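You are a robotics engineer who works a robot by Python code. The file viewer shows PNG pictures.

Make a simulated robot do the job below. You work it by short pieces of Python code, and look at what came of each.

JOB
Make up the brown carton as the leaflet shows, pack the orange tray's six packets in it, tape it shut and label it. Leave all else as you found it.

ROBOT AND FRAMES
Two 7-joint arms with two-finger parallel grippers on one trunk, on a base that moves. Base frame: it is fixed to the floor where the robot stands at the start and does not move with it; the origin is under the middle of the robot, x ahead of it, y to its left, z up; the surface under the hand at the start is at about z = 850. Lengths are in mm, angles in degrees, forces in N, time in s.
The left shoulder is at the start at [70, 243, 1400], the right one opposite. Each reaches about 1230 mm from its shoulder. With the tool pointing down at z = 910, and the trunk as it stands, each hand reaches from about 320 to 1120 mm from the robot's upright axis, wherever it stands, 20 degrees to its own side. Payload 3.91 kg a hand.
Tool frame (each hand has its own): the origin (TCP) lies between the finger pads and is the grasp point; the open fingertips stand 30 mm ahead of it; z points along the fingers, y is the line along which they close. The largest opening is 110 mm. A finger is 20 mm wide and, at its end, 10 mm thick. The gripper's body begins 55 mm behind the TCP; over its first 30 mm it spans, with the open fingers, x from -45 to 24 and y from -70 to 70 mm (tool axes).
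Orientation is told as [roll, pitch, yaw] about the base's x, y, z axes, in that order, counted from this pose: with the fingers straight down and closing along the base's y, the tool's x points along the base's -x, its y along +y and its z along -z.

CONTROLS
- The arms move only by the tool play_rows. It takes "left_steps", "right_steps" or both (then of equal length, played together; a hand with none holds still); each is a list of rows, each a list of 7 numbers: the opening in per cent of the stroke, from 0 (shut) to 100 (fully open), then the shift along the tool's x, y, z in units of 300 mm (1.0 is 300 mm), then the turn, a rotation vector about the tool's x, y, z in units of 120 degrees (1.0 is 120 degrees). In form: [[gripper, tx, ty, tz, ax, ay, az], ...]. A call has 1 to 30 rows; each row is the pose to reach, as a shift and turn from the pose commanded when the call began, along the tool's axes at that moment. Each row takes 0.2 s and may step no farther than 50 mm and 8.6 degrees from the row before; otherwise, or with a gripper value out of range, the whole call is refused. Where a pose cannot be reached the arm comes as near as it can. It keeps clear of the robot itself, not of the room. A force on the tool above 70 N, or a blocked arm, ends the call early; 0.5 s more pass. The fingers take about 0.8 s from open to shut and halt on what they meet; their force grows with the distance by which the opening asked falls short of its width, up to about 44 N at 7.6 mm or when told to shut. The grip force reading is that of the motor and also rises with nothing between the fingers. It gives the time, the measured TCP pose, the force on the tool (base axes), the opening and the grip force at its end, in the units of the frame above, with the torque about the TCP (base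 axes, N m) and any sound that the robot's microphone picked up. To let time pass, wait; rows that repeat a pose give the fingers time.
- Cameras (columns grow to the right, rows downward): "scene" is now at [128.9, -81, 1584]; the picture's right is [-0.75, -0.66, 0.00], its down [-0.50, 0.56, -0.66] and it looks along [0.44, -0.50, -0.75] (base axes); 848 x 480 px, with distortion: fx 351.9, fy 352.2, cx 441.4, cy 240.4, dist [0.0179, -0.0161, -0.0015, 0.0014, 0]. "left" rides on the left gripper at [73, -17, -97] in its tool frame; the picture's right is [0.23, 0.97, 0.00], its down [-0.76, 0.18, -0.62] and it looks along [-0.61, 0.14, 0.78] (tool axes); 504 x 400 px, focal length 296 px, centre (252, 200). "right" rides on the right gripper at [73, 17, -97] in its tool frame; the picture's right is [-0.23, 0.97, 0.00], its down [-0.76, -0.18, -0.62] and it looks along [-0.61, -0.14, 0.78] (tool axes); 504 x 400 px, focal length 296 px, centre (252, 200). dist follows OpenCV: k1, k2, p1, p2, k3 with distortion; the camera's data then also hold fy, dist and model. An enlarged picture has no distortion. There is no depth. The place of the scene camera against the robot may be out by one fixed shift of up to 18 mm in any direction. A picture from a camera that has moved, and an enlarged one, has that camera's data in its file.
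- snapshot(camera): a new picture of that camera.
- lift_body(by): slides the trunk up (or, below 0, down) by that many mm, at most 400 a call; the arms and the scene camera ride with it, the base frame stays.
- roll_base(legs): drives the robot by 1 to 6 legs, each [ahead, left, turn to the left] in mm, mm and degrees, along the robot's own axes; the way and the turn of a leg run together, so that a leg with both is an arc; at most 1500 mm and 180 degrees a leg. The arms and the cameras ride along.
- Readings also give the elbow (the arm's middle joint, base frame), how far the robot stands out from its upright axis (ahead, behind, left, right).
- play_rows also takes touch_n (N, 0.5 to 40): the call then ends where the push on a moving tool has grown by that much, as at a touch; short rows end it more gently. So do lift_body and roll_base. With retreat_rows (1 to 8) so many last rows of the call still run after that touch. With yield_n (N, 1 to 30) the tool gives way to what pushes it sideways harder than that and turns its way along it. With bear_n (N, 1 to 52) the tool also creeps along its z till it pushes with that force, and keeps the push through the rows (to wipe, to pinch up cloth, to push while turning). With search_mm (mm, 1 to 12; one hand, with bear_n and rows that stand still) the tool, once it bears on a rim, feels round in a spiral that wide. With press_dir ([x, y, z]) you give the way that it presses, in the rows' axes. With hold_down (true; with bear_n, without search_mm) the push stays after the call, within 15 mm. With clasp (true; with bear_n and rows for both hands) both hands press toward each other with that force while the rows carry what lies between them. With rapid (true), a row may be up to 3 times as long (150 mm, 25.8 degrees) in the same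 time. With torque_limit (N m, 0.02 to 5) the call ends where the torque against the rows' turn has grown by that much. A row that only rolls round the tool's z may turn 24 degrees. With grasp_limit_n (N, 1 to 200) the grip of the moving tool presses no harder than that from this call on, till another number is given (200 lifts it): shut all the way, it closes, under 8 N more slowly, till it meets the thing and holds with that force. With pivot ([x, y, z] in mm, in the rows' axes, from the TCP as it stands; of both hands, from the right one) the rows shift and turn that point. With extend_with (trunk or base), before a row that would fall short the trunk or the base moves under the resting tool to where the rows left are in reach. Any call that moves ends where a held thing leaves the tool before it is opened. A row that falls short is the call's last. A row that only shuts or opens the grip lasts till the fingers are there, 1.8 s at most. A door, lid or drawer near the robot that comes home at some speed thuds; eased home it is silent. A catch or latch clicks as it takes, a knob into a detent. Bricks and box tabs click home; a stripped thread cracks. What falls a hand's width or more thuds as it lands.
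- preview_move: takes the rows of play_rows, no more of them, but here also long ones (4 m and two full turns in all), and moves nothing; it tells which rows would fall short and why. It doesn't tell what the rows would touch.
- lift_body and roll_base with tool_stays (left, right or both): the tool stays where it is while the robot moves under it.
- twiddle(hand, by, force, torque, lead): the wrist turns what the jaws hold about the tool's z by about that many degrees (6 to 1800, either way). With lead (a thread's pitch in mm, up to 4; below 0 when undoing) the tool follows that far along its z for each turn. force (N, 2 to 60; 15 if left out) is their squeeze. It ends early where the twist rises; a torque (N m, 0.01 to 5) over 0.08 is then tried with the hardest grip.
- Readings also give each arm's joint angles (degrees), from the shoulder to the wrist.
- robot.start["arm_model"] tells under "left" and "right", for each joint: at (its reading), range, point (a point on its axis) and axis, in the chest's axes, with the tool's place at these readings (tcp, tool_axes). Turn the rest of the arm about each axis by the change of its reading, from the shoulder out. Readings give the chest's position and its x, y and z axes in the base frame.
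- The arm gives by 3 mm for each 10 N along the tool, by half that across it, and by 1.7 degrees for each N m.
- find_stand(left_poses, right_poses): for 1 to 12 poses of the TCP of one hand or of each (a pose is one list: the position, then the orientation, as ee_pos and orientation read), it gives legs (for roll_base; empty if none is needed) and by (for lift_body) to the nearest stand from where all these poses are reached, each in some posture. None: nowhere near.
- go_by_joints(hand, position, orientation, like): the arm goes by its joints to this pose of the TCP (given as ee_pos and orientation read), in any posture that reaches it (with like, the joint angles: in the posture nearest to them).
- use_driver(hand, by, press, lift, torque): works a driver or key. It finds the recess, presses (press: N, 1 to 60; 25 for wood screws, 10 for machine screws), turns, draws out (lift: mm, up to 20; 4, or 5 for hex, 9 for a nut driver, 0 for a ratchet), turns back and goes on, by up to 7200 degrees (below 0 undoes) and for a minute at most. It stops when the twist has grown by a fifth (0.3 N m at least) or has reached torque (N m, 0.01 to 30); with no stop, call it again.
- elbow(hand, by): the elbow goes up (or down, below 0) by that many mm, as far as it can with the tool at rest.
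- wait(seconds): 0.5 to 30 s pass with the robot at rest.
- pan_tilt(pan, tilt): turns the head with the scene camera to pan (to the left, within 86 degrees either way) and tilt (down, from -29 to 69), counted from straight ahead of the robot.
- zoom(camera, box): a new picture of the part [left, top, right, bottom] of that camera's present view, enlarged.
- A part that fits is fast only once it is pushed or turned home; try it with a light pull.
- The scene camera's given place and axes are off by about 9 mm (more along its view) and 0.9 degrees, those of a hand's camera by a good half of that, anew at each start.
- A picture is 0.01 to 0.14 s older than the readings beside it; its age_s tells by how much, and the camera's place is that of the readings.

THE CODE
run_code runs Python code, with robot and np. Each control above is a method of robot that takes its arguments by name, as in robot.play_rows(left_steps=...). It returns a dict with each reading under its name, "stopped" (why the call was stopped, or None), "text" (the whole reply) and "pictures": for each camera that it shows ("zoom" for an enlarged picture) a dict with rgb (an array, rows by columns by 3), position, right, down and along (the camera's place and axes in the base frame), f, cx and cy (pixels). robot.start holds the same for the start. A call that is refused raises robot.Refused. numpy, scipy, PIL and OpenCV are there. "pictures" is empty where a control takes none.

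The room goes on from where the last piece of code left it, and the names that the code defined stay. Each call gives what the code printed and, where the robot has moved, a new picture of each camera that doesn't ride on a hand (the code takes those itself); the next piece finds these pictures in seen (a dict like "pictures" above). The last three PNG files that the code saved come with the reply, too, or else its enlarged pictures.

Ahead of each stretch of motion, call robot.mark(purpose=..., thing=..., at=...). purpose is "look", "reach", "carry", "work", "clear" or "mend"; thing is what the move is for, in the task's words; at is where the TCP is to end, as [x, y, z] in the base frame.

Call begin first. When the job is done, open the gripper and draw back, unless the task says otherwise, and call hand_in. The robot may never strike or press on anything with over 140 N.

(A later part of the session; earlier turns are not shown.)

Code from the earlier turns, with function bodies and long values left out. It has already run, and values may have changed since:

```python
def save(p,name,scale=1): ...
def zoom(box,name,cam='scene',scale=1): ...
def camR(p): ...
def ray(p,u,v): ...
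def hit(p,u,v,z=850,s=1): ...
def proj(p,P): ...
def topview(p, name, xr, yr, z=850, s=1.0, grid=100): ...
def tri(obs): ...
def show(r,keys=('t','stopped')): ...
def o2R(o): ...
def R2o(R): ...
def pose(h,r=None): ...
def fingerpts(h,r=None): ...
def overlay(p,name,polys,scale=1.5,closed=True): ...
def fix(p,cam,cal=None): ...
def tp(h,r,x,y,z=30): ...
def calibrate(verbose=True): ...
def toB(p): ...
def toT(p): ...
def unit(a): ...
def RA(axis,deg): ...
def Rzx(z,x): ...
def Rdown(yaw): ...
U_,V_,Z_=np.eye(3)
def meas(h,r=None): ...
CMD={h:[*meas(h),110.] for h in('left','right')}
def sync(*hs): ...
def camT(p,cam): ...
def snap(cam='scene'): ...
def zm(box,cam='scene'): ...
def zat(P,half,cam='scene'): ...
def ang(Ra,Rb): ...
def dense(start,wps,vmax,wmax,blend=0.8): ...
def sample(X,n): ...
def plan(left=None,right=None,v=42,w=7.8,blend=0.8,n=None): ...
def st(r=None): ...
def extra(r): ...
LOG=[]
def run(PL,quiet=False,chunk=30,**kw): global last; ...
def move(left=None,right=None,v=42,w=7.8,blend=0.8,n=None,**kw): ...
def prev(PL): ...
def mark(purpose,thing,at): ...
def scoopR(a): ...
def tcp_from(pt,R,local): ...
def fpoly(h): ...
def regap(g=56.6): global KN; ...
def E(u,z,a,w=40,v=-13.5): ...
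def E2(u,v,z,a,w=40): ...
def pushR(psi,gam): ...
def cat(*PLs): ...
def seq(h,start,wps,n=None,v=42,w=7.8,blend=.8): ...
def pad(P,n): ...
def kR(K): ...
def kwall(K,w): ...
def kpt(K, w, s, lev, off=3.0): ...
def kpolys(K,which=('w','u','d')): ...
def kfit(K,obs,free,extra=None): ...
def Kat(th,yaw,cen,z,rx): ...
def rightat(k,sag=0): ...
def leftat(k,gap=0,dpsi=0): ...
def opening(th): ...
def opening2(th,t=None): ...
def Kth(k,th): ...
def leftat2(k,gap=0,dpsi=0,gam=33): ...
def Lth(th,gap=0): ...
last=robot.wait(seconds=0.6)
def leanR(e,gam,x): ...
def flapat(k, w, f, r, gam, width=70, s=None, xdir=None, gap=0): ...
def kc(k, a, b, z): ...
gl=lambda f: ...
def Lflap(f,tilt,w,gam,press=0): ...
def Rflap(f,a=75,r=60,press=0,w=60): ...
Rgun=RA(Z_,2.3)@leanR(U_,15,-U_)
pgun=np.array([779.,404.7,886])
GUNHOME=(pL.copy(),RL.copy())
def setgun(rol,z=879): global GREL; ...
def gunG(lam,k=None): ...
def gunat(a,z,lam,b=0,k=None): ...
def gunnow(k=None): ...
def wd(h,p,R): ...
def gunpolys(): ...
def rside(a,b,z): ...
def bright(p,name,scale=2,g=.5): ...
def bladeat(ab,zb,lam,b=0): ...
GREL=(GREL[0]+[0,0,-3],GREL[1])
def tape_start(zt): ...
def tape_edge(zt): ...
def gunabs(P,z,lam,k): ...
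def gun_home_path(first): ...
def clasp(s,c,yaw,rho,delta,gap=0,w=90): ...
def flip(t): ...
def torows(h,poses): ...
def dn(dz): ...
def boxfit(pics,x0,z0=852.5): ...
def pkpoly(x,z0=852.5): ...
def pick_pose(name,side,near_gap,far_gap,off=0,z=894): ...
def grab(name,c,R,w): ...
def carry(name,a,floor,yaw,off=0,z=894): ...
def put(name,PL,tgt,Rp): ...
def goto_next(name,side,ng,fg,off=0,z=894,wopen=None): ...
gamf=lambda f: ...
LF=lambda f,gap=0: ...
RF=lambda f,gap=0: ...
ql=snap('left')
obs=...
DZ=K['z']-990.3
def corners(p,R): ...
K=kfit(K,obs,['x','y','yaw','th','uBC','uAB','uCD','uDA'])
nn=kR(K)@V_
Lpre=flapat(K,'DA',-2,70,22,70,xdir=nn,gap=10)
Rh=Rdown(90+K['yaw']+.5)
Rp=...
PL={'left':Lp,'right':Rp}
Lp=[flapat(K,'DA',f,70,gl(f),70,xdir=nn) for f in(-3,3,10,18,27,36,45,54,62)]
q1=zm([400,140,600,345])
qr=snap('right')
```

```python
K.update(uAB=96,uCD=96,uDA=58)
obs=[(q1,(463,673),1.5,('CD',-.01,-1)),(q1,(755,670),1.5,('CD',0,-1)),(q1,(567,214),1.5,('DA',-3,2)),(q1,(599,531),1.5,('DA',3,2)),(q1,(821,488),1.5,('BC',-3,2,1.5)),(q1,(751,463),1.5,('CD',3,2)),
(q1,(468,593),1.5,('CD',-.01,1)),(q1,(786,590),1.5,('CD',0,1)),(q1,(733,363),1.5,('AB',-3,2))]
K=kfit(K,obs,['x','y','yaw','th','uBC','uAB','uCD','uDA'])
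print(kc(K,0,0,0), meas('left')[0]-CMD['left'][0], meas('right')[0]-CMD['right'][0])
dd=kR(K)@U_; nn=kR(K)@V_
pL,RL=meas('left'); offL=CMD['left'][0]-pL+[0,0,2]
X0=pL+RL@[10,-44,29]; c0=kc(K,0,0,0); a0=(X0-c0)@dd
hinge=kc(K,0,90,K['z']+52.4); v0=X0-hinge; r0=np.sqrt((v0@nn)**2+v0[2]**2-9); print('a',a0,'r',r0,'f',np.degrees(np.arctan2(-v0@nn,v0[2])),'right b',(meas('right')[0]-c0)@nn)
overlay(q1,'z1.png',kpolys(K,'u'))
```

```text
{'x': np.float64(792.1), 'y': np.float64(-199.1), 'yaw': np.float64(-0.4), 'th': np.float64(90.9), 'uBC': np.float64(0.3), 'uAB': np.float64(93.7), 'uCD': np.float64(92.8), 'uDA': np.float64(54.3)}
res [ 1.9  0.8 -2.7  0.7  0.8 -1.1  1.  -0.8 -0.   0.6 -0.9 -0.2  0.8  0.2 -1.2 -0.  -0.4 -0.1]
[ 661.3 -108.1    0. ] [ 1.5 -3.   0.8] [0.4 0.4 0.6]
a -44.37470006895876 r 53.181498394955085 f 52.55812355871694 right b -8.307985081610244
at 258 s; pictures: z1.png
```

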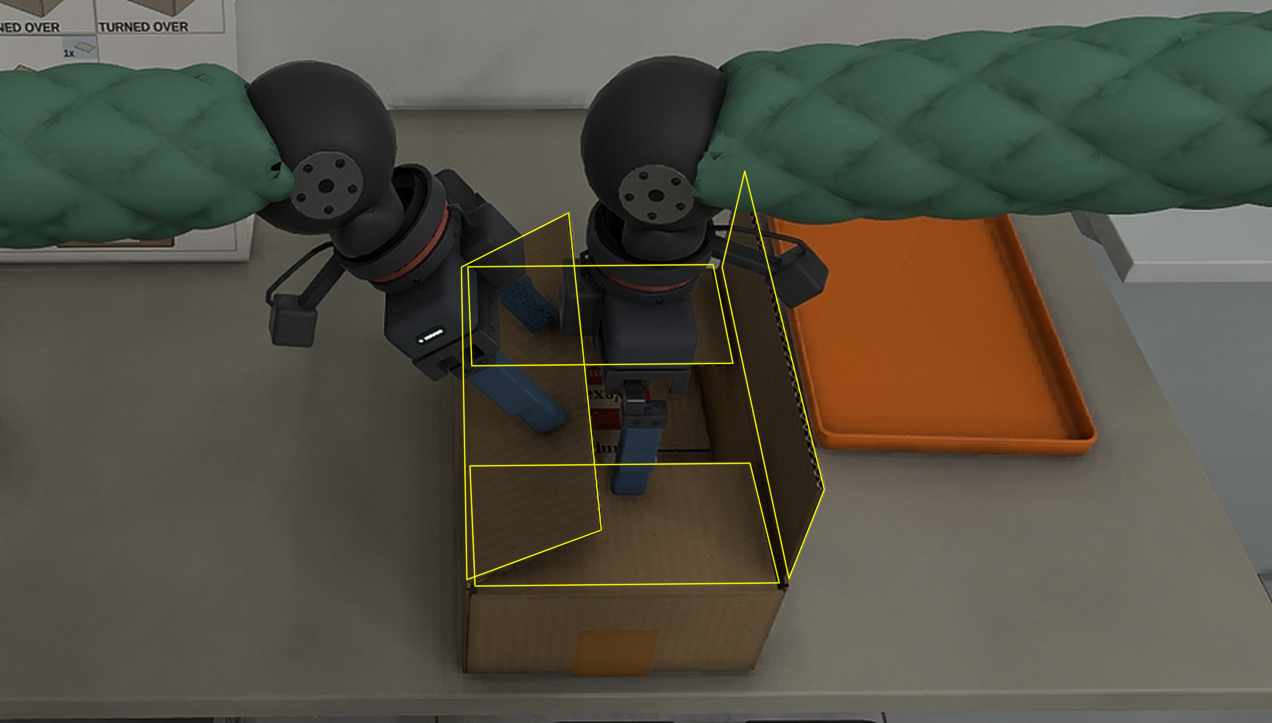

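```python
Lp=[Lflap(f,t,w,g,p) for f,t,w,g,p in[(52,1,70,38,0),(56,3,70,38,0),(62,6,62,37,0),(68,9,52,36,0),(74,12,42,35,0),(80,15,32,34,0),(84,18,22,33,0),(87,21,12,32,0),(90,23,6,31,0),(90,25,6,30,2)]]
Rr=Rdown(180+K['yaw'])
Rp=seq('right',CMD['right'],[(kc(K,0,-22,1030),None,100),(kc(K,25,-50,1095),Rdown(125),75),(kc(K,72,-84,1095),Rdown(170),60),(kc(K,75,-84,1049),Rr,60)],blend=.6)
n=max(len(Lp),len(Rp)); PL={'left':pad(Lp,n),'right':pad(Rp,n)}; prev(PL); print(Lp[0][0]-CMD['left'][0])
mark('work','brown carton',Lp[-1][0])
run(PL)
q1=zm([400,140,600,345]); save(q1,'z1.png',1.5)
qr=snap('right'); save(qr,'r.png',2)
```

```text
14 rows; every row is in reach
[-1.9  3.   5.3]
  >> left joints allow a turn about the tool's z of: [240.0, -240.0] | right joints allow a turn about the tool's z of: [290.0, -50.0]
t 261.5 stopped: None
  L [613.4 -66.  993.2] z [0.37, -0.51, -0.78] x [0.22, 0.86, -0.46] F [ 2.6 -0.8  5.7] M [-0.06, -0.08, 0.01] w 4.8 gf 0.0 q [ 67  35 -96 122  36 -54   2] err 4.2 0.5
  R [ 735.8 -191.6 1049.7] z [0.0, -0.0, -1.0] x [1.0, -0.01, 0.0] F [-0.   0.2 -0.4] M [-0.0, 0.04, 0.02] w 59.7 gf 0.0 q [  88   46 -104  108   83  -75 -116] err 1.7 0.1
at 262 s; pictures: scene, z1.png, r.png
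```

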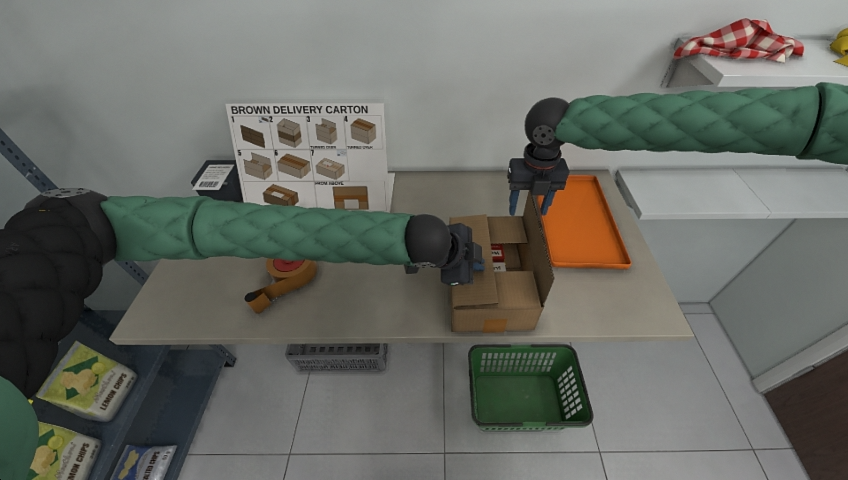

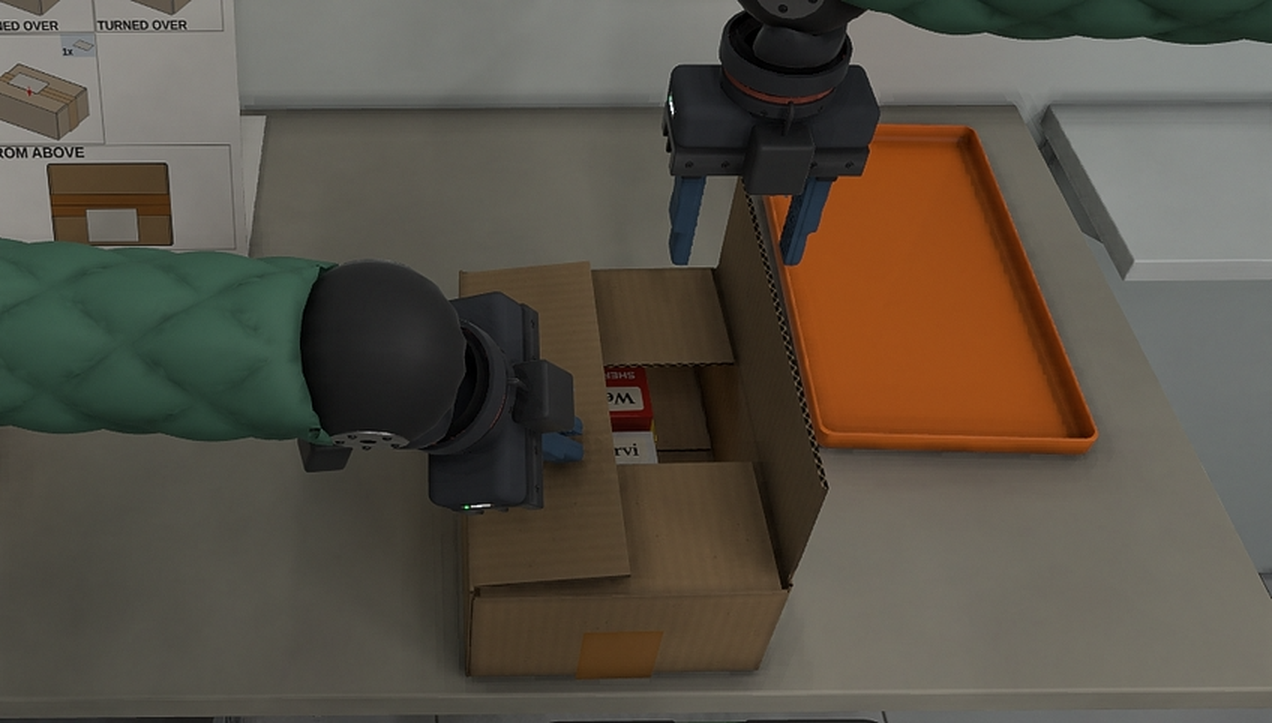

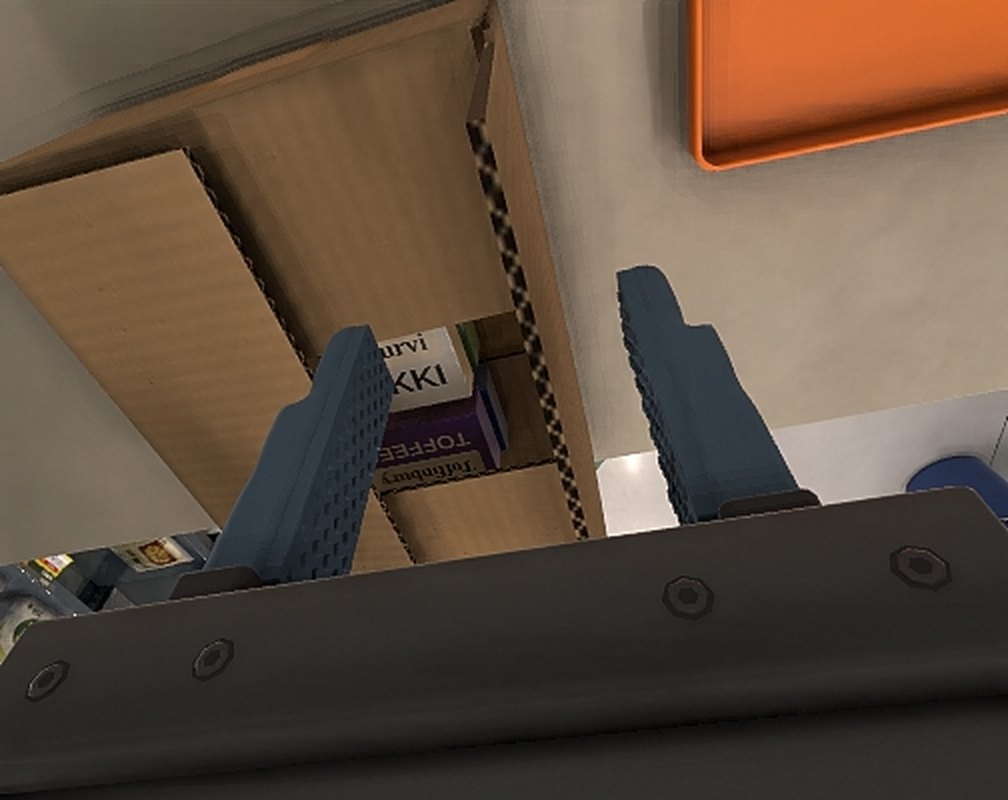

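```python
K.update(uDA=84)
obs=[(q1,(467,676),1.5,('CD',-.01,-1)),(q1,(759,673),1.5,('CD',0,-1)),(q1,(589,262),1.5,('DA',-3,2)),(q1,(629,575),1.5,('DA',3,2)),(q1,(826,488),1.5,('BC',-3,2,1.5)),(q1,(755,463),1.5,('CD',3,2)),
(q1,(471,596),1.5,('CD',-.01,1)),(q1,(789,591),1.5,('CD',0,1)),(q1,(734,363),1.5,('AB',-3,2)),(qr,(186,149),2,('DA',-3,2)),(qr,(476,122),2,('BC',3,2,1.5))]
K=kfit(K,obs,['x','y','yaw','th','uBC','uAB','uCD','uDA']); print(kc(K,0,0,0))
sync('right'); Rr=Rdown(180+K['yaw'])
Rp=[Rflap(f) for f in(-12,-6,2,11,21,31,41,51,61,70,78,84,88,90)]; print(Rp[0][0]-CMD['right'][0],Rp[-1][0]-kc(K,0,0,0))
Lp=seq('left',CMD['left'],[(CMD['left'][0]+[-2,0,-6.5],)],n=2)
PL={'left':pad(Lp,len(Rp)),'right':Rp}; prev(PL)
mark('work','brown carton',Rp[-1][0])
run(PL)
q1=zm([400,140,600,345]); save(q1,'z1.png',1.5)
qr=snap('right'); save(qr,'r.png',2)
```

```text
{'x': np.float64(791.0), 'y': np.float64(-200.2), 'yaw': np.float64(0.0), 'th': np.float64(90.5), 'uBC': np.float64(0.3), 'uAB': np.float64(94.0), 'uCD': np.float64(92.8), 'uDA': np.float64(88.0)}
res [ 1.7 -0.8 -2.4 -0.9  0.4  0.  -0.3  0.5  0.3  0.6 -0.6 -0.2  1.4 -1.3  0.1 -0.3 -0.1 -0.  -0.1  0.6 -0.1  4.3]
[ 660.1 -110.     0. ]
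[ 0.2  6.  -3.7] [ 75.9  -0.2 990.9]
14 rows; every row is in reach
  >> left joints allow a turn about the tool's z of: [240.0, -240.0] | right joints allow a turn about the tool's z of: [290.0, -60.0]
t 264.6 stopped: None
  L [609.7 -63.2 987.2] z [0.36, -0.5, -0.78] x [0.22, 0.86, -0.45] F [-1.   1.7  6.1] M [0.05, 0.02, -0.01] w 5.1 gf 0.1 q [ 67  35 -97 122  36 -53   3] err 1.9 0.2
  R [ 737.8 -108.6  994.4] z [-0.0, -0.01, -1.0] x [1.0, -0.0, -0.0] F [-1.4  0.6  6.5] M [-0.14, 0.09, -0.04] w 59.7 gf 0.0 q [  83   37 -105  103   79  -73 -111] err 4.3 0.6
at 265 s; pictures: scene, z1.png, r.png
```

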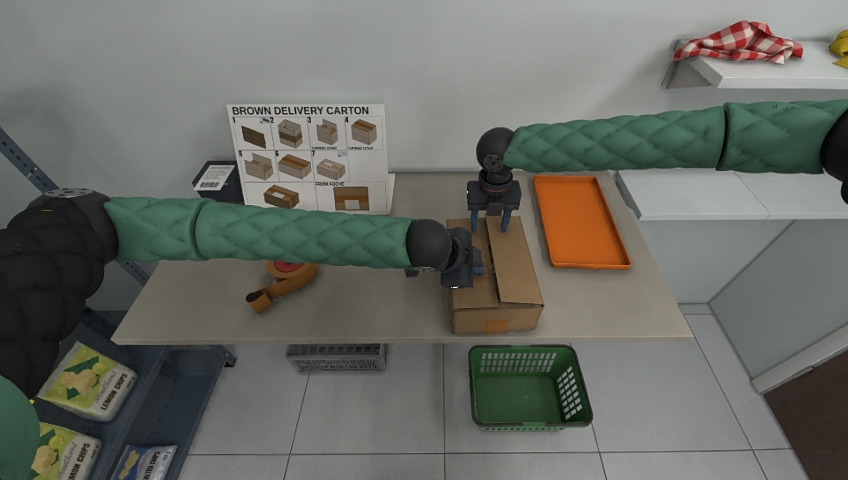

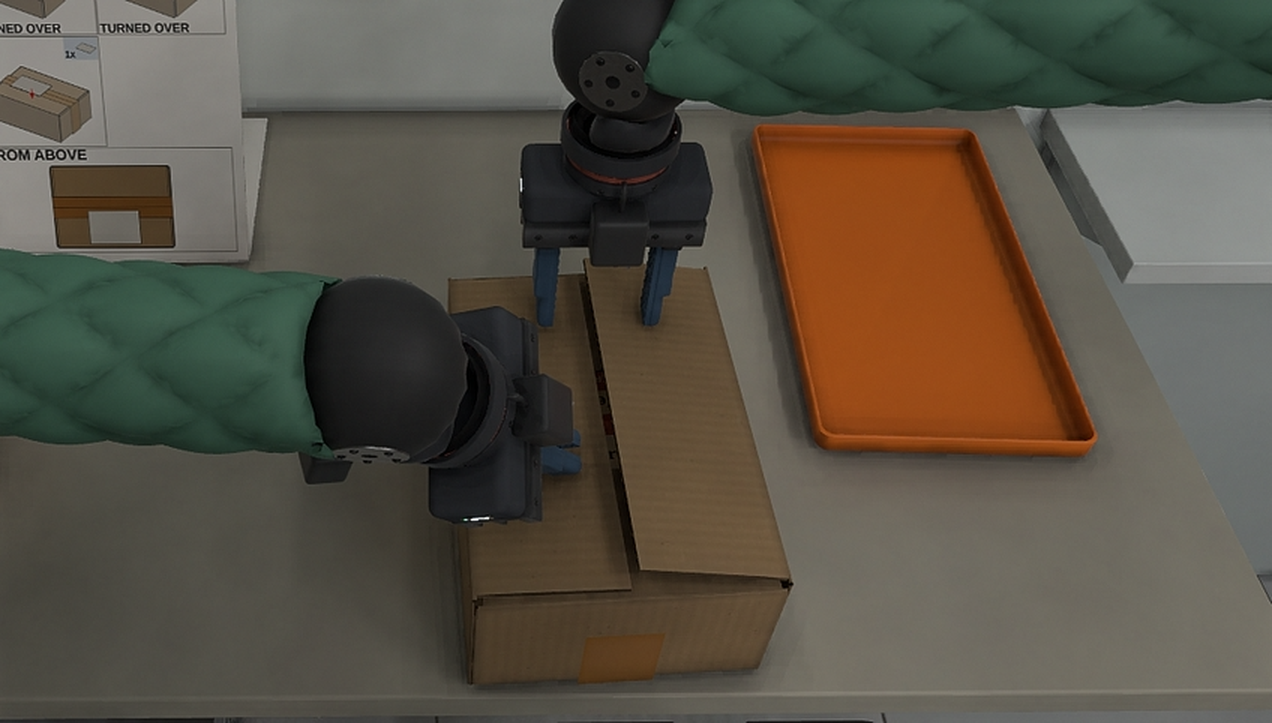

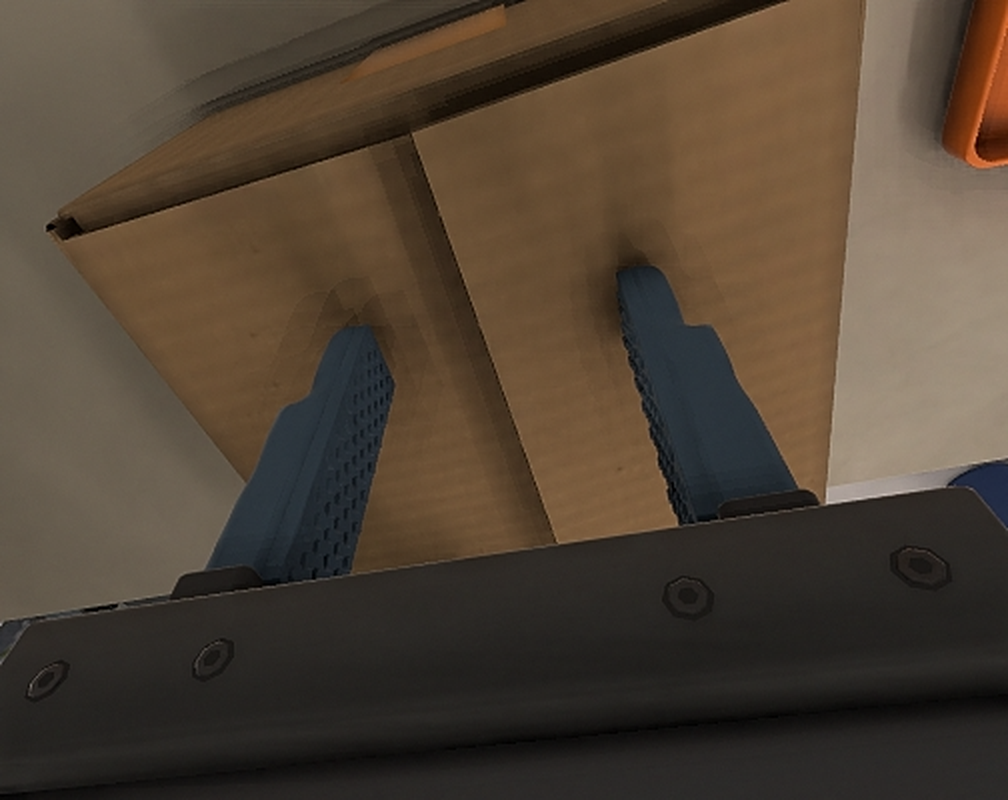

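```python
pr_=CMD['right'][0]
mark('work','brown carton',pr_+[0,0,-10])
move(right=[(pr_+[0,0,-10],)],v=3.5,blend=0)
q1=zm([400,140,600,345]); save(q1,'z1.png',1.5)
qr=snap('right'); save(qr,'r.png',2)
qg=zm([230,195,340,325]); 
# where the gun lies now
sync('left')
ph,Rh_=GUNHOME; G=Rh_@GREL[1].T; o=ph-G@(GREL[0]+[0,0,3]); t=np.linspace(0,2*np.pi,25)
gp=[o+(np.c_[c[0]+r*np.cos(t),c[1]+r*np.sin(t),np.full(25,k)])@G.T for c,r in(((0,0),12.5),((105.3,-60.1),53)) for k in(25,)]
overlay(qg,'z2.png',gp); print(ph,o)
```

```text
>> right joints allow a turn about the tool's z of: [290.0, -60.0]
t 265.5 stopped: None
  L [609.6 -63.3 987.1] z [0.36, -0.5, -0.78] x [0.22, 0.86, -0.45] F [0.6 0.8 4. ] M [0.02, -0.02, 0.01] w 4.9 gf 0.1 q [ 67  35 -97 122  36 -53   3] err 1.9 0.2
  R [ 738.3 -106.8  986.1] z [0.0, -0.01, -1.0] x [1.0, 0.0, 0.0] F [-2.9  2.1  8.9] M [-0.07, 0.07, -0.02] w 59.7 gf 0.0 q [  83   37 -105  103   79  -73 -111] err 6.6 0.3
[779.  405.7 886.7] [586.9 430.3 879. ]
at 266 s; pictures: scene, z1.png, r.png, z2.png
```

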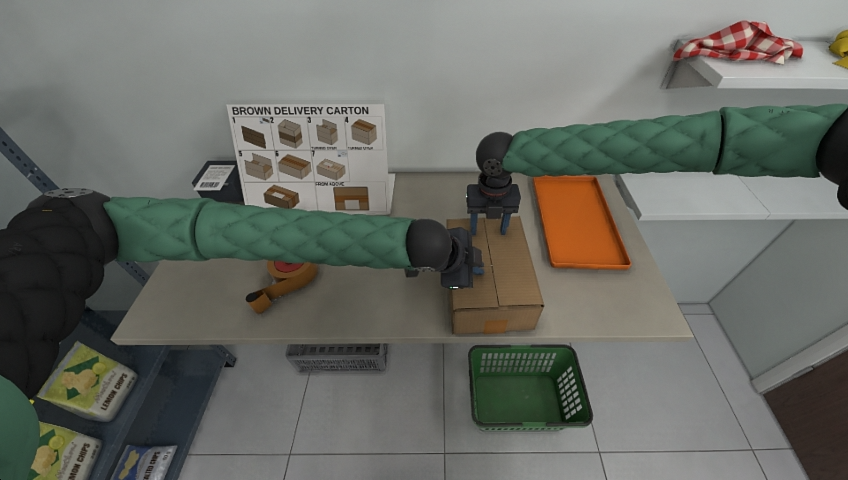

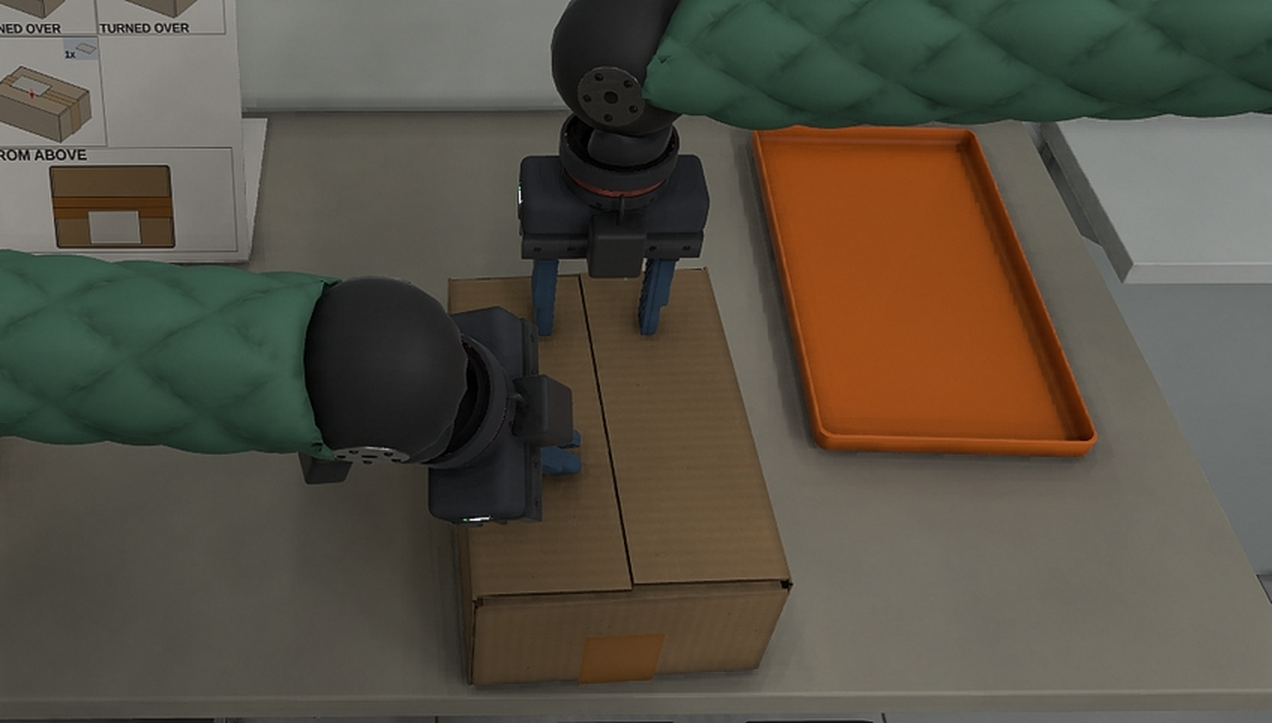

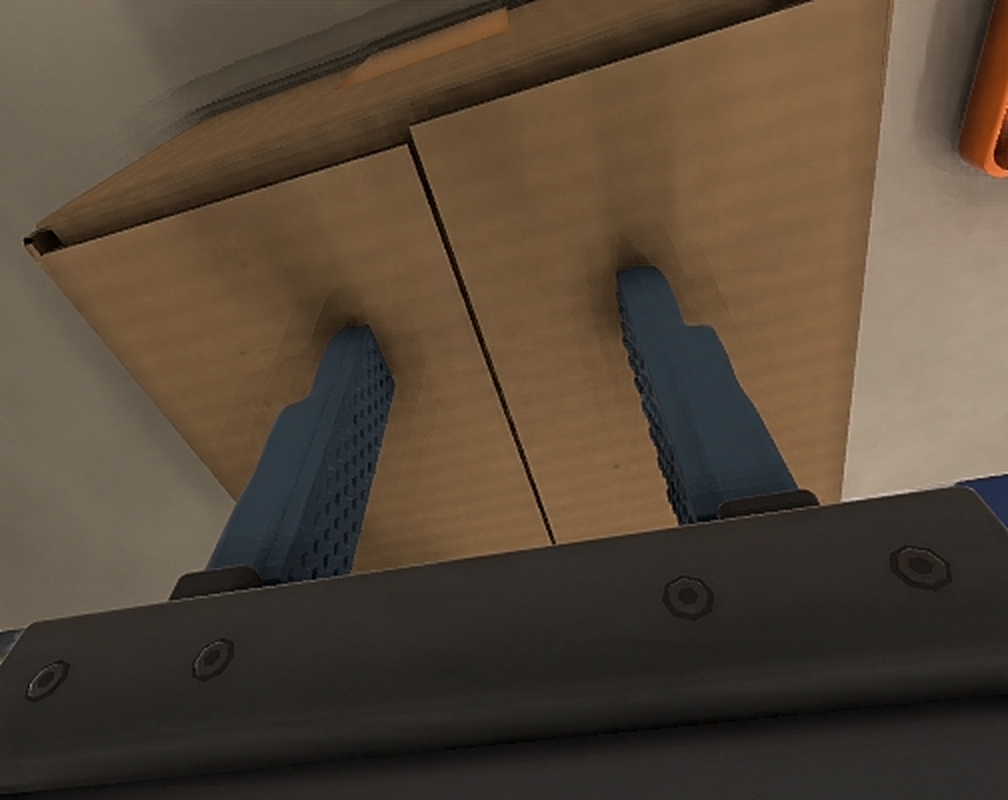

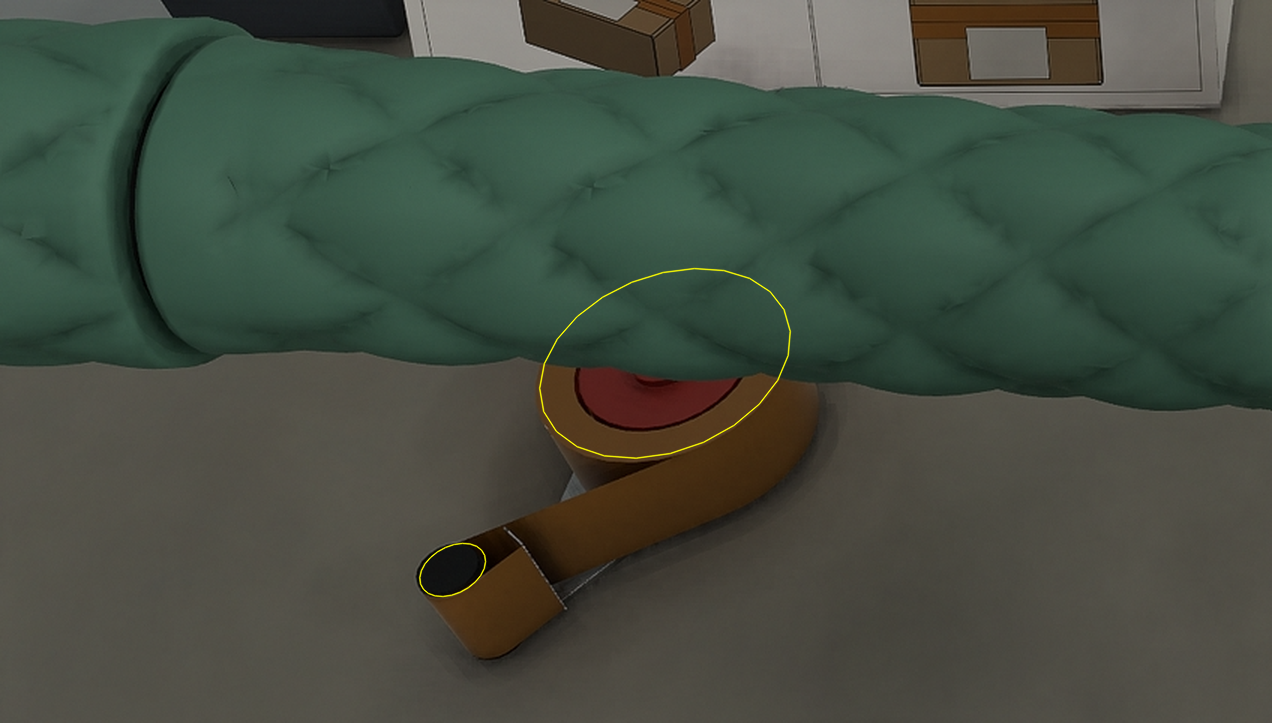

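```python
mark('reach','tape gun',pgun)
pL=CMD['left'][0]
PL=plan(left=[(pL+[-2,6,28],),([680,110,1040],leanR([0,1,0],15,[-.5,1,0]),40),([780,370,1000],Rgun,56),(pgun+[12,0,52],Rgun,56)],right=[(CMD['right'][0]+[0,0,-3],)],blend=.6)
PL['right']=[PL['right'][-1]]*len(PL['left'])
prev(PL); run(PL)
ql=snap('left'); overlay(ql,'l.png',gp+fpoly('left'),2)
q1=zm([420,190,570,345]); save(q1,'z1.png',1.5)
qr=snap('right'); save(qr,'r.png',2)
```

```text
19 rows; every row is in reach
  >> left joints allow a turn about the tool's z of: [200.0, -130.0] | right joints allow a turn about the tool's z of: [290.0, -60.0]
t 270.5 stopped: None
  L [794.4 402.4 935.9] z [-0.26, -0.01, -0.97] x [-0.97, -0.04, 0.26] F [ 0.1  0.3 -0.6] M [-0.07, 0.02, -0.01] w 54.9 gf 0.0 q [ 75  50 -97  83  91 -82  35] err 4.6 0.1
  R [ 738.5 -106.8  985.7] z [-0.0, -0.01, -1.0] x [1.0, 0.0, -0.0] F [-3.9 -2.7 13.8] M [0.06, 0.13, 0.07] w 59.7 gf 0.1 q [  83   37 -106  103   79  -72 -111] err 8.9 0.3
at 271 s; pictures: scene, l.png, z1.png, r.png
```

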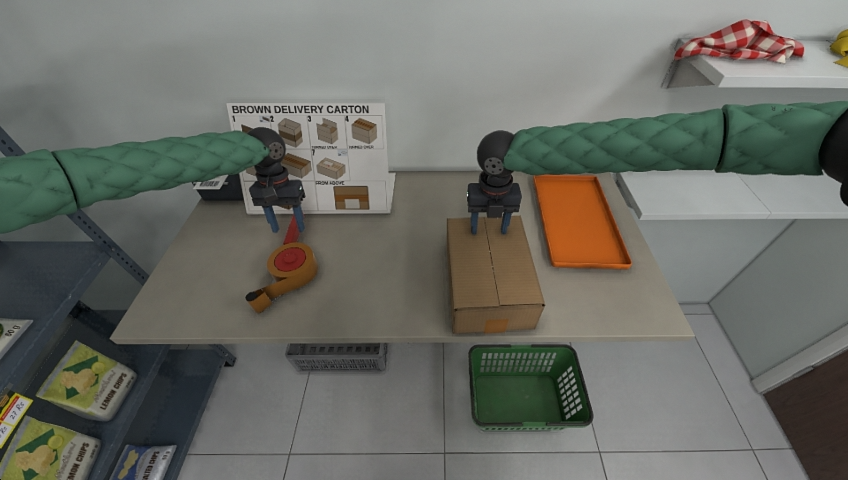

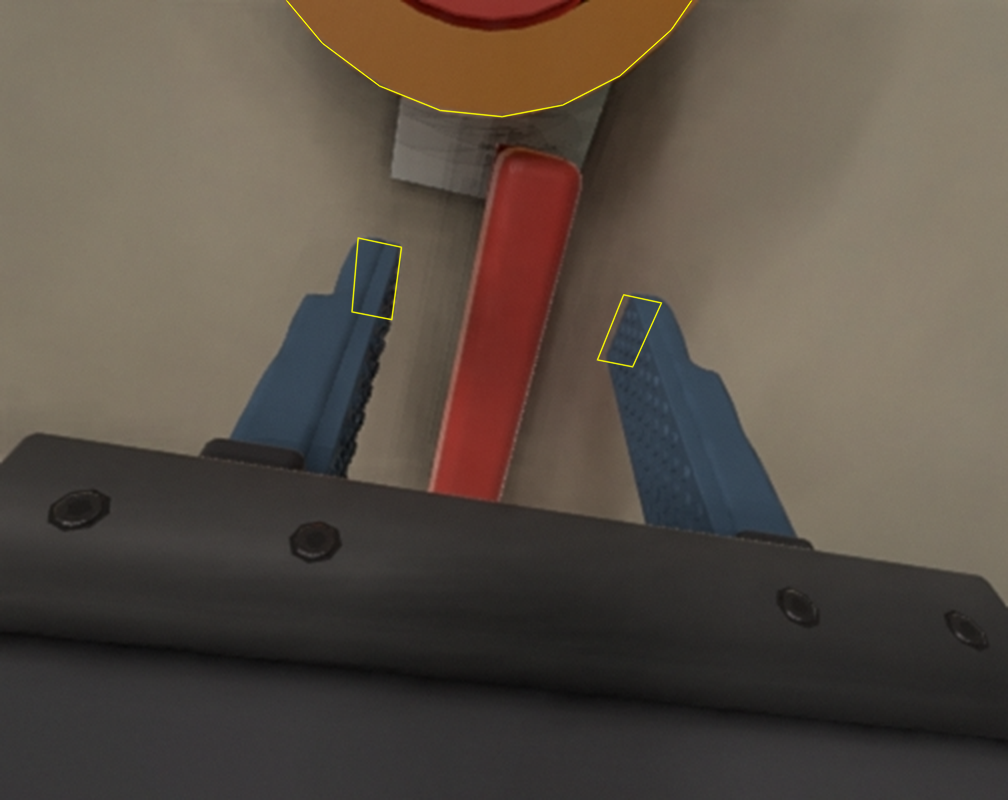

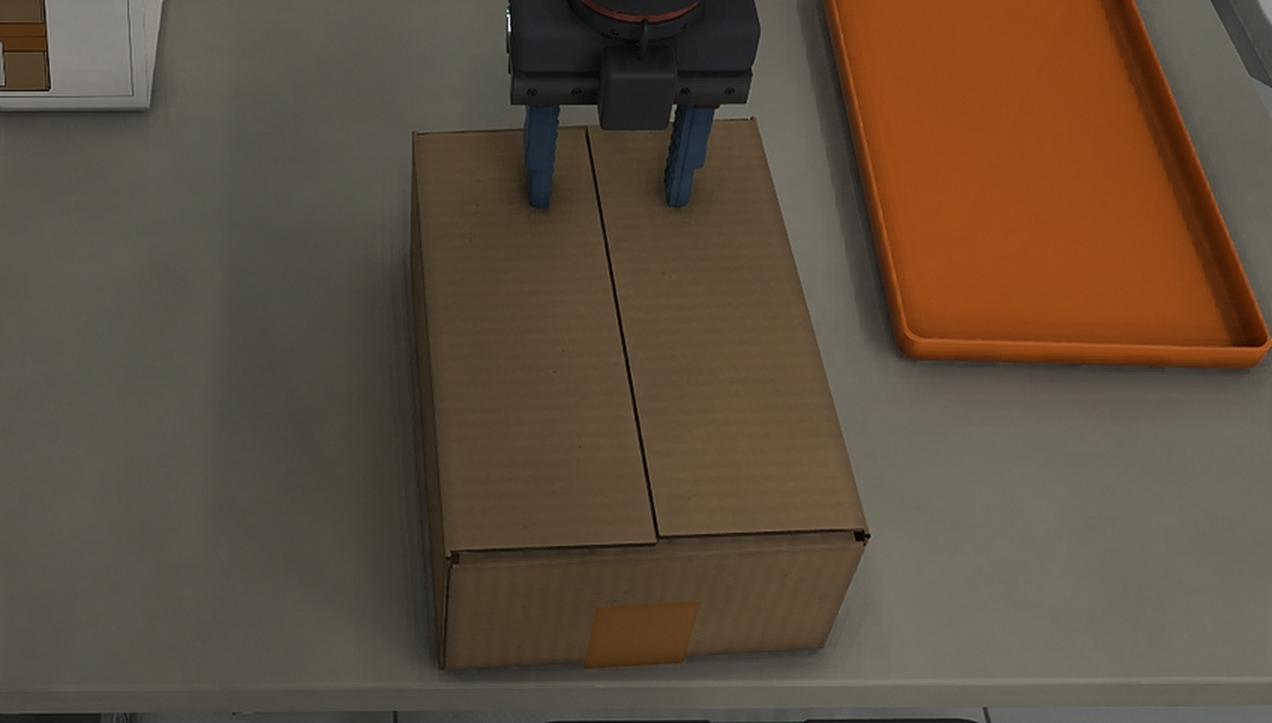

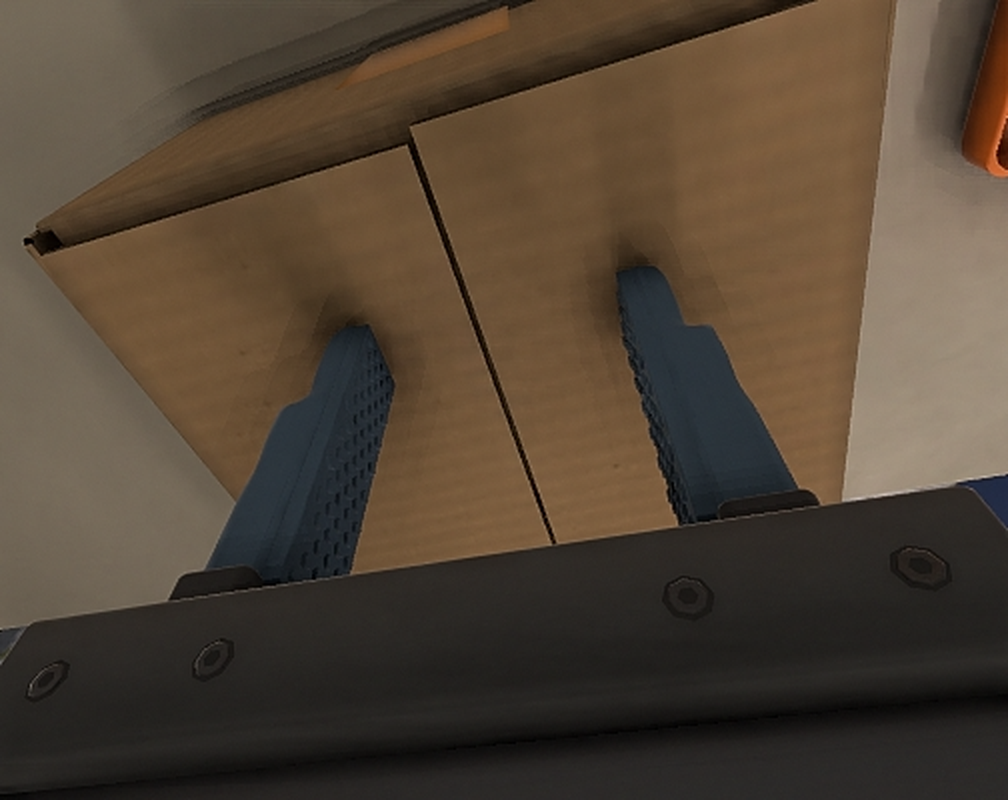

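```python
sync('left')
move(left=[(pgun+[6,0,25],Rgun,50),(pgun,Rgun,44)],v=25,blend=.4,quiet=True)
print(meas('left')[0]-pgun)
run({'left':[(pgun,Rgun,20),(pgun,Rgun,0),(pgun,Rgun,0)]})
K.update(uBC=92,uDA=92,uAB=93,uCD=93,yaw=3)
obs=[(q1,(441,669),1.5,('CD',-.01,-1)),(q1,(823,648),1.5,('CD',0,-1)),(q1,(587,128),1.5,('DA',-3,2)),(q1,(656,543),1.5,('DA',3,2)),(q1,(659,537),1.5,('BC',-3,2)),
(q1,(451,565),1.5,('CD',-.01,1)),(q1,(865,542),1.5,('CD',0,1)),(q1,(413,133),1.5,('DA',-.01,1)),(q1,(755,119),1.5,('BC',0,1)),(qr,(408,144),2,('DA',-3,2)),(qr,(411,126),2,('BC',3,2)),(qr,(24,240),2,('DA',-.01,1))]
K=kfit(K,obs,['x','y','yaw','th','uBC','uDA']); print(kc(K,0,0,0))
K2=kfit(K,obs,['x','y','z','H','yaw','th','uBC','uDA']); print(kc(K2,0,0,0))
qg=zm([235,235,325,318]); overlay(qg,'z2.png',gunpolys()); overlay(q1,'z1.png',kpolys(K,'wu'))
print(meas('left')[0],GUNHOME[0])
```

```text
>> left joints allow a turn about the tool's z of: [200.0, -130.0]
[-1.1 -0.3 -0.2]
  >> left joints allow a turn about the tool's z of: [200.0, -130.0]
t 272.9 stopped: None
  L [777.6 404.4 886.3] z [-0.26, -0.01, -0.97] x [-0.97, -0.03, 0.26] F [ 1.7 -0.8  2.4] M [0.06, -0.18, 0.01] w 21.9 gf 43.6 q [ 71  50 -97  82  89 -79  34] err 1.5 0.3
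  R [ 738.5 -106.8  985.7] z [-0.0, -0.01, -1.0] x [1.0, 0.0, -0.0] F [-3.3 -2.7 13.8] M [0.06, 0.11, -0.02] w 59.7 gf 0.1 q [  83   37 -106  103   79  -72 -111] err 8.9 0.3
{'x': np.float64(794.3), 'y': np.float64(-191.4), 'yaw': np.float64(2.0), 'th': np.float64(91.4), 'uBC': np.float64(95.6), 'uDA': np.float64(93.6)}
res [ 1.9 -0.1 -1.5 -0.3 -1.2  0.2 -1.2 -0.2  0.5  0.2 -0.  -1.3  0.  -1.1  0.7 -4.   2.4 -4.5  0.1  4.6  2.2  1.8 -0.7  7.2]
[ 659.  -105.9    0. ]
{'x': np.float64(796.3), 'y': np.float64(-190.8), 'z': np.float64(899.6), 'H': np.float64(99.9), 'yaw': np.float64(2.3), 'th': np.float64(90.8), 'uBC': np.float64(92.3), 'uDA': np.float64(91.5)}
res [ 2.6 -0.3 -2.   0.3 -2.4  0.6 -1.  -1.   0.9 -0.2  0.6 -0.1 -1.   0.8 -0.1 -1.   0.3 -0.9 -1.1  0.1  1.2 -0.2  1.9  0.6]
[ 661.3 -106.1    0. ]
[777.6 404.4 886.3] [779.  405.7 886.7]
at 273 s; pictures: scene, z2.png, z1.png
```

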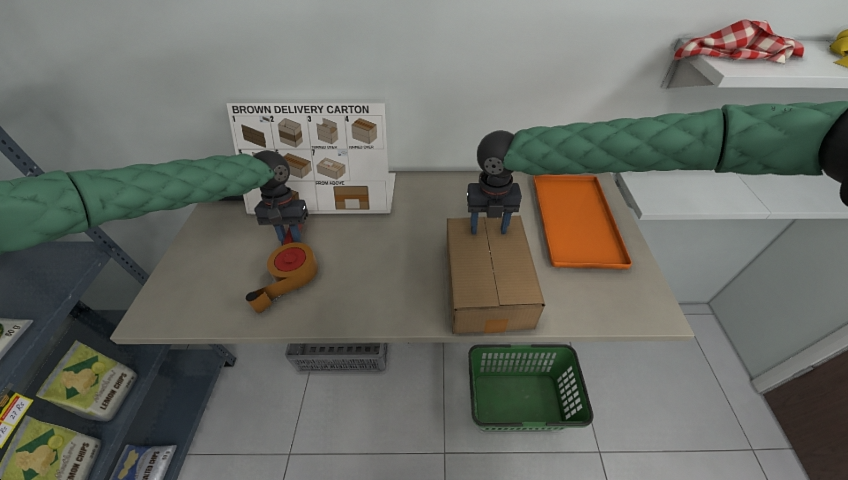

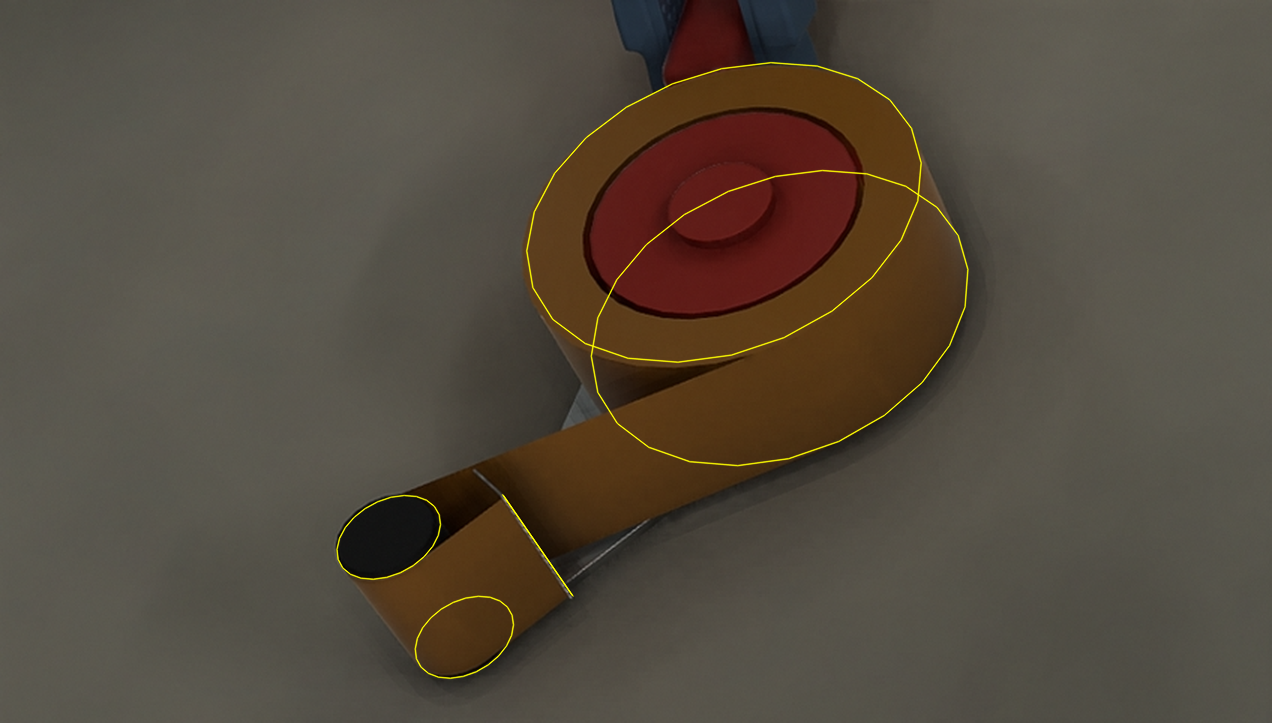

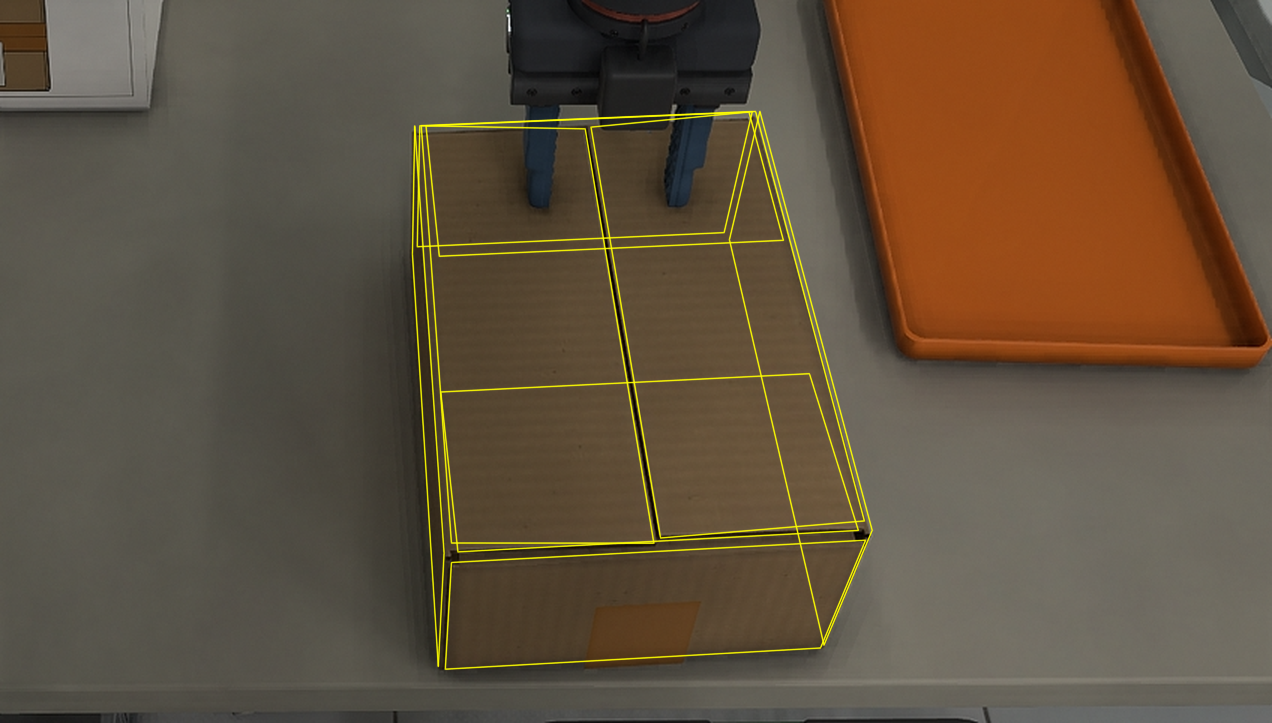

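```python
print([k for k in LOG[-1].keys() if k not in('pictures','text')])
def gn(r):
    p=toT(np.array(r['left_ee_pos'])); return p
for i,r in enumerate(LOG):
    if r['left_grip_width']>19 and r['left_grip_width']<24 and r['left_gripper_force']>40:
        snd=[l for l in r['text'].split('\n') if 'rip' in l.replace('grip','') or 'snap' in l]
        print(i,np.round(gn(r),1),np.round(r['left_ft_force'],1),'| R z',round(r['right_ee_pos'][2],1),np.round(r['right_ft_force'],1),snd)
```

```text
['stopped', 't', 'left_ee_pos', 'left_orientation', 'left_ft_force', 'left_mean force', 'left_moment', 'left_grip_width', 'left_gripper_force', 'left_joint angles', 'left_elbow', 'right_ee_pos', 'right_orientation', 'right_ft_force', 'right_mean force', 'right_moment', 'right_grip_width', 'right_gripper_force', 'right_joint angles', 'right_elbow', "left joints allow a turn about the tool's z of", 'trunk travel left (down, up)', 'robot x, y, heading', 'stands out', 'chest position', 'chest axes', 'head pan, tilt']
29 [779.  405.7 886.7] [-1.4  1.1  2.5] | R z 1073.9 [-2.8  0.1 11.5] []
30 [ 481.4  -63.2 1184.2] [-0.5 -0.2 -3.7] | R z 1073.9 [-2.3  1.  10.6] []
31 [ 495.4  -64.2 1183.5] [-0.3 -0.7 -4.4] | R z 1073.6 [-1.5 -0.5 17.8] []
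32 [ 508.9  -61.7 1183.8] [-1.2  0.6 -4. ] | R z 1076.1 [0.5 0.6 6.1] ['heard: rip']
33 [ 508.2  -62.6 1212.1] [-3.1 -0.1 -4.6] | R z 1072.6 [ 4.2  0.  12.9] ['heard: rip']
34 [ 591.5  -57.1 1245.1] [-0.6 -0.6 -4.5] | R z 1072.6 [ 3.1 -0.9 13.1] ['heard: rip']
35 [ 590.4  -56.4 1241.8] [-2.9  0.2 10.6] | R z 1072.5 [ 4.9 -1.2 11.6] ['heard: snap, rip']
36 [ 591.8  -58.2 1241.2] [-1.1  0.   9.4] | R z 1078.8 [-0.1  0.7 -0.1] []
37 [ 591.6  -58.1 1241.1] [-0.8  0.2  8.1] | R z 1073.9 [ 0.2 -0.2  4.9] []
38 [ 591.5  -58.1 1241.1] [-1.1  0.4  9.9] | R z 1072.5 [0.6 0.5 9.6] []
39 [ 754.3  -43.6 1242.5] [ 0.1 -0.1  2.6] | R z 1072.4 [ 0.4 -0.1  8.8] ['heard: rip, rip']
40 [ 960.1  -27.5 1172.1] [ 3.7 -0.7 -3.5] | R z 1071.1 [-3.5  0.1  9.6] ['heard: rip, rip']
41 [ 961.5  -28.5 1131. ] [ 2.8  0.1 -4.4] | R z 1071.1 [-2.9 -0.3 10.5] []
42 [ 957.3  -28.  1132.5] [ 5.1  0.6 -4.3] | R z 1071.1 [-3.1  0.2 10.7] []
43 [ 897.7  -35.4 1175.5] [ 7.6  0.  -1.4] | R z 1073.3 [-6.7  0.1 11.9] ['heard: snap']
44 [ 750.6  -45.2 1286.2] [-0.9 -0.6 -4.8] | R z 1072.4 [-2.2 -0.1 10.7] []
45 [ 488.8  -72.5 1186.8] [-0.5 -0.3 -4.5] | R z 1072.5 [-2.2  0.  11.3] []
46 [ 511.1  -73.8 1219.9] [-3.9  1.  -4.2] | R z 1072.7 [ 2.5 -0.3 11.5] ['heard: rip']
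47 [ 534.8  -67.9 1243.2] [-0.4 -0.3  4.5] | R z 1072.5 [-2.   0.3 10.3] ['heard: rip']
48 [ 760.4  -47.9 1241.7] [-0.9 -1.5  3.3] | R z 1072.5 [-1.3  0.7 10.4] ['heard: rip, rip, rip']
49 [ 980.7  -27.6 1166.2] [18.3  1.  20.7] | R z 1071.6 [-7.9 -0.5 10.8] []
50 [ 977.7  -31.1 1155.4] [ 3.4  0.  -4.1] | R z 1073.2 [-4.2  1.2 11. ] []
51 [ 975.6  -30.6 1142.7] [ 4.8  0.4 -4.5] | R z 1073.1 [-6.8 -0.4 12. ] ['heard: rip']
52 [ 974.4  -29.8 1120.1] [ 4.9  0.4 -4. ] | R z 1072.7 [-6.6  0.3 15.6] ['heard: rip']
53 [ 914.2  -35.4 1167.5] [ 4.3 -0.3 -3.8] | R z 1072.8 [-6.1 -0.6 15.7] ['heard: snap']
54 [774.1 407.6 902.2] [-0.4 -0.2 -4.5] | R z 1073.6 [-3.4  0.6 14.2] []
55 [777.6 405.2 885.7] [-0.3 -0.5 -4.9] | R z 1074.2 [-0.4 -0.1  3.4] []
105 [777.6 404.4 886.3] [ 1.6 -1.   2.4] | R z 985.7 [-3.6 -2.4 13.8] []
at 273 s; pictures: none, as the robot has not moved
```

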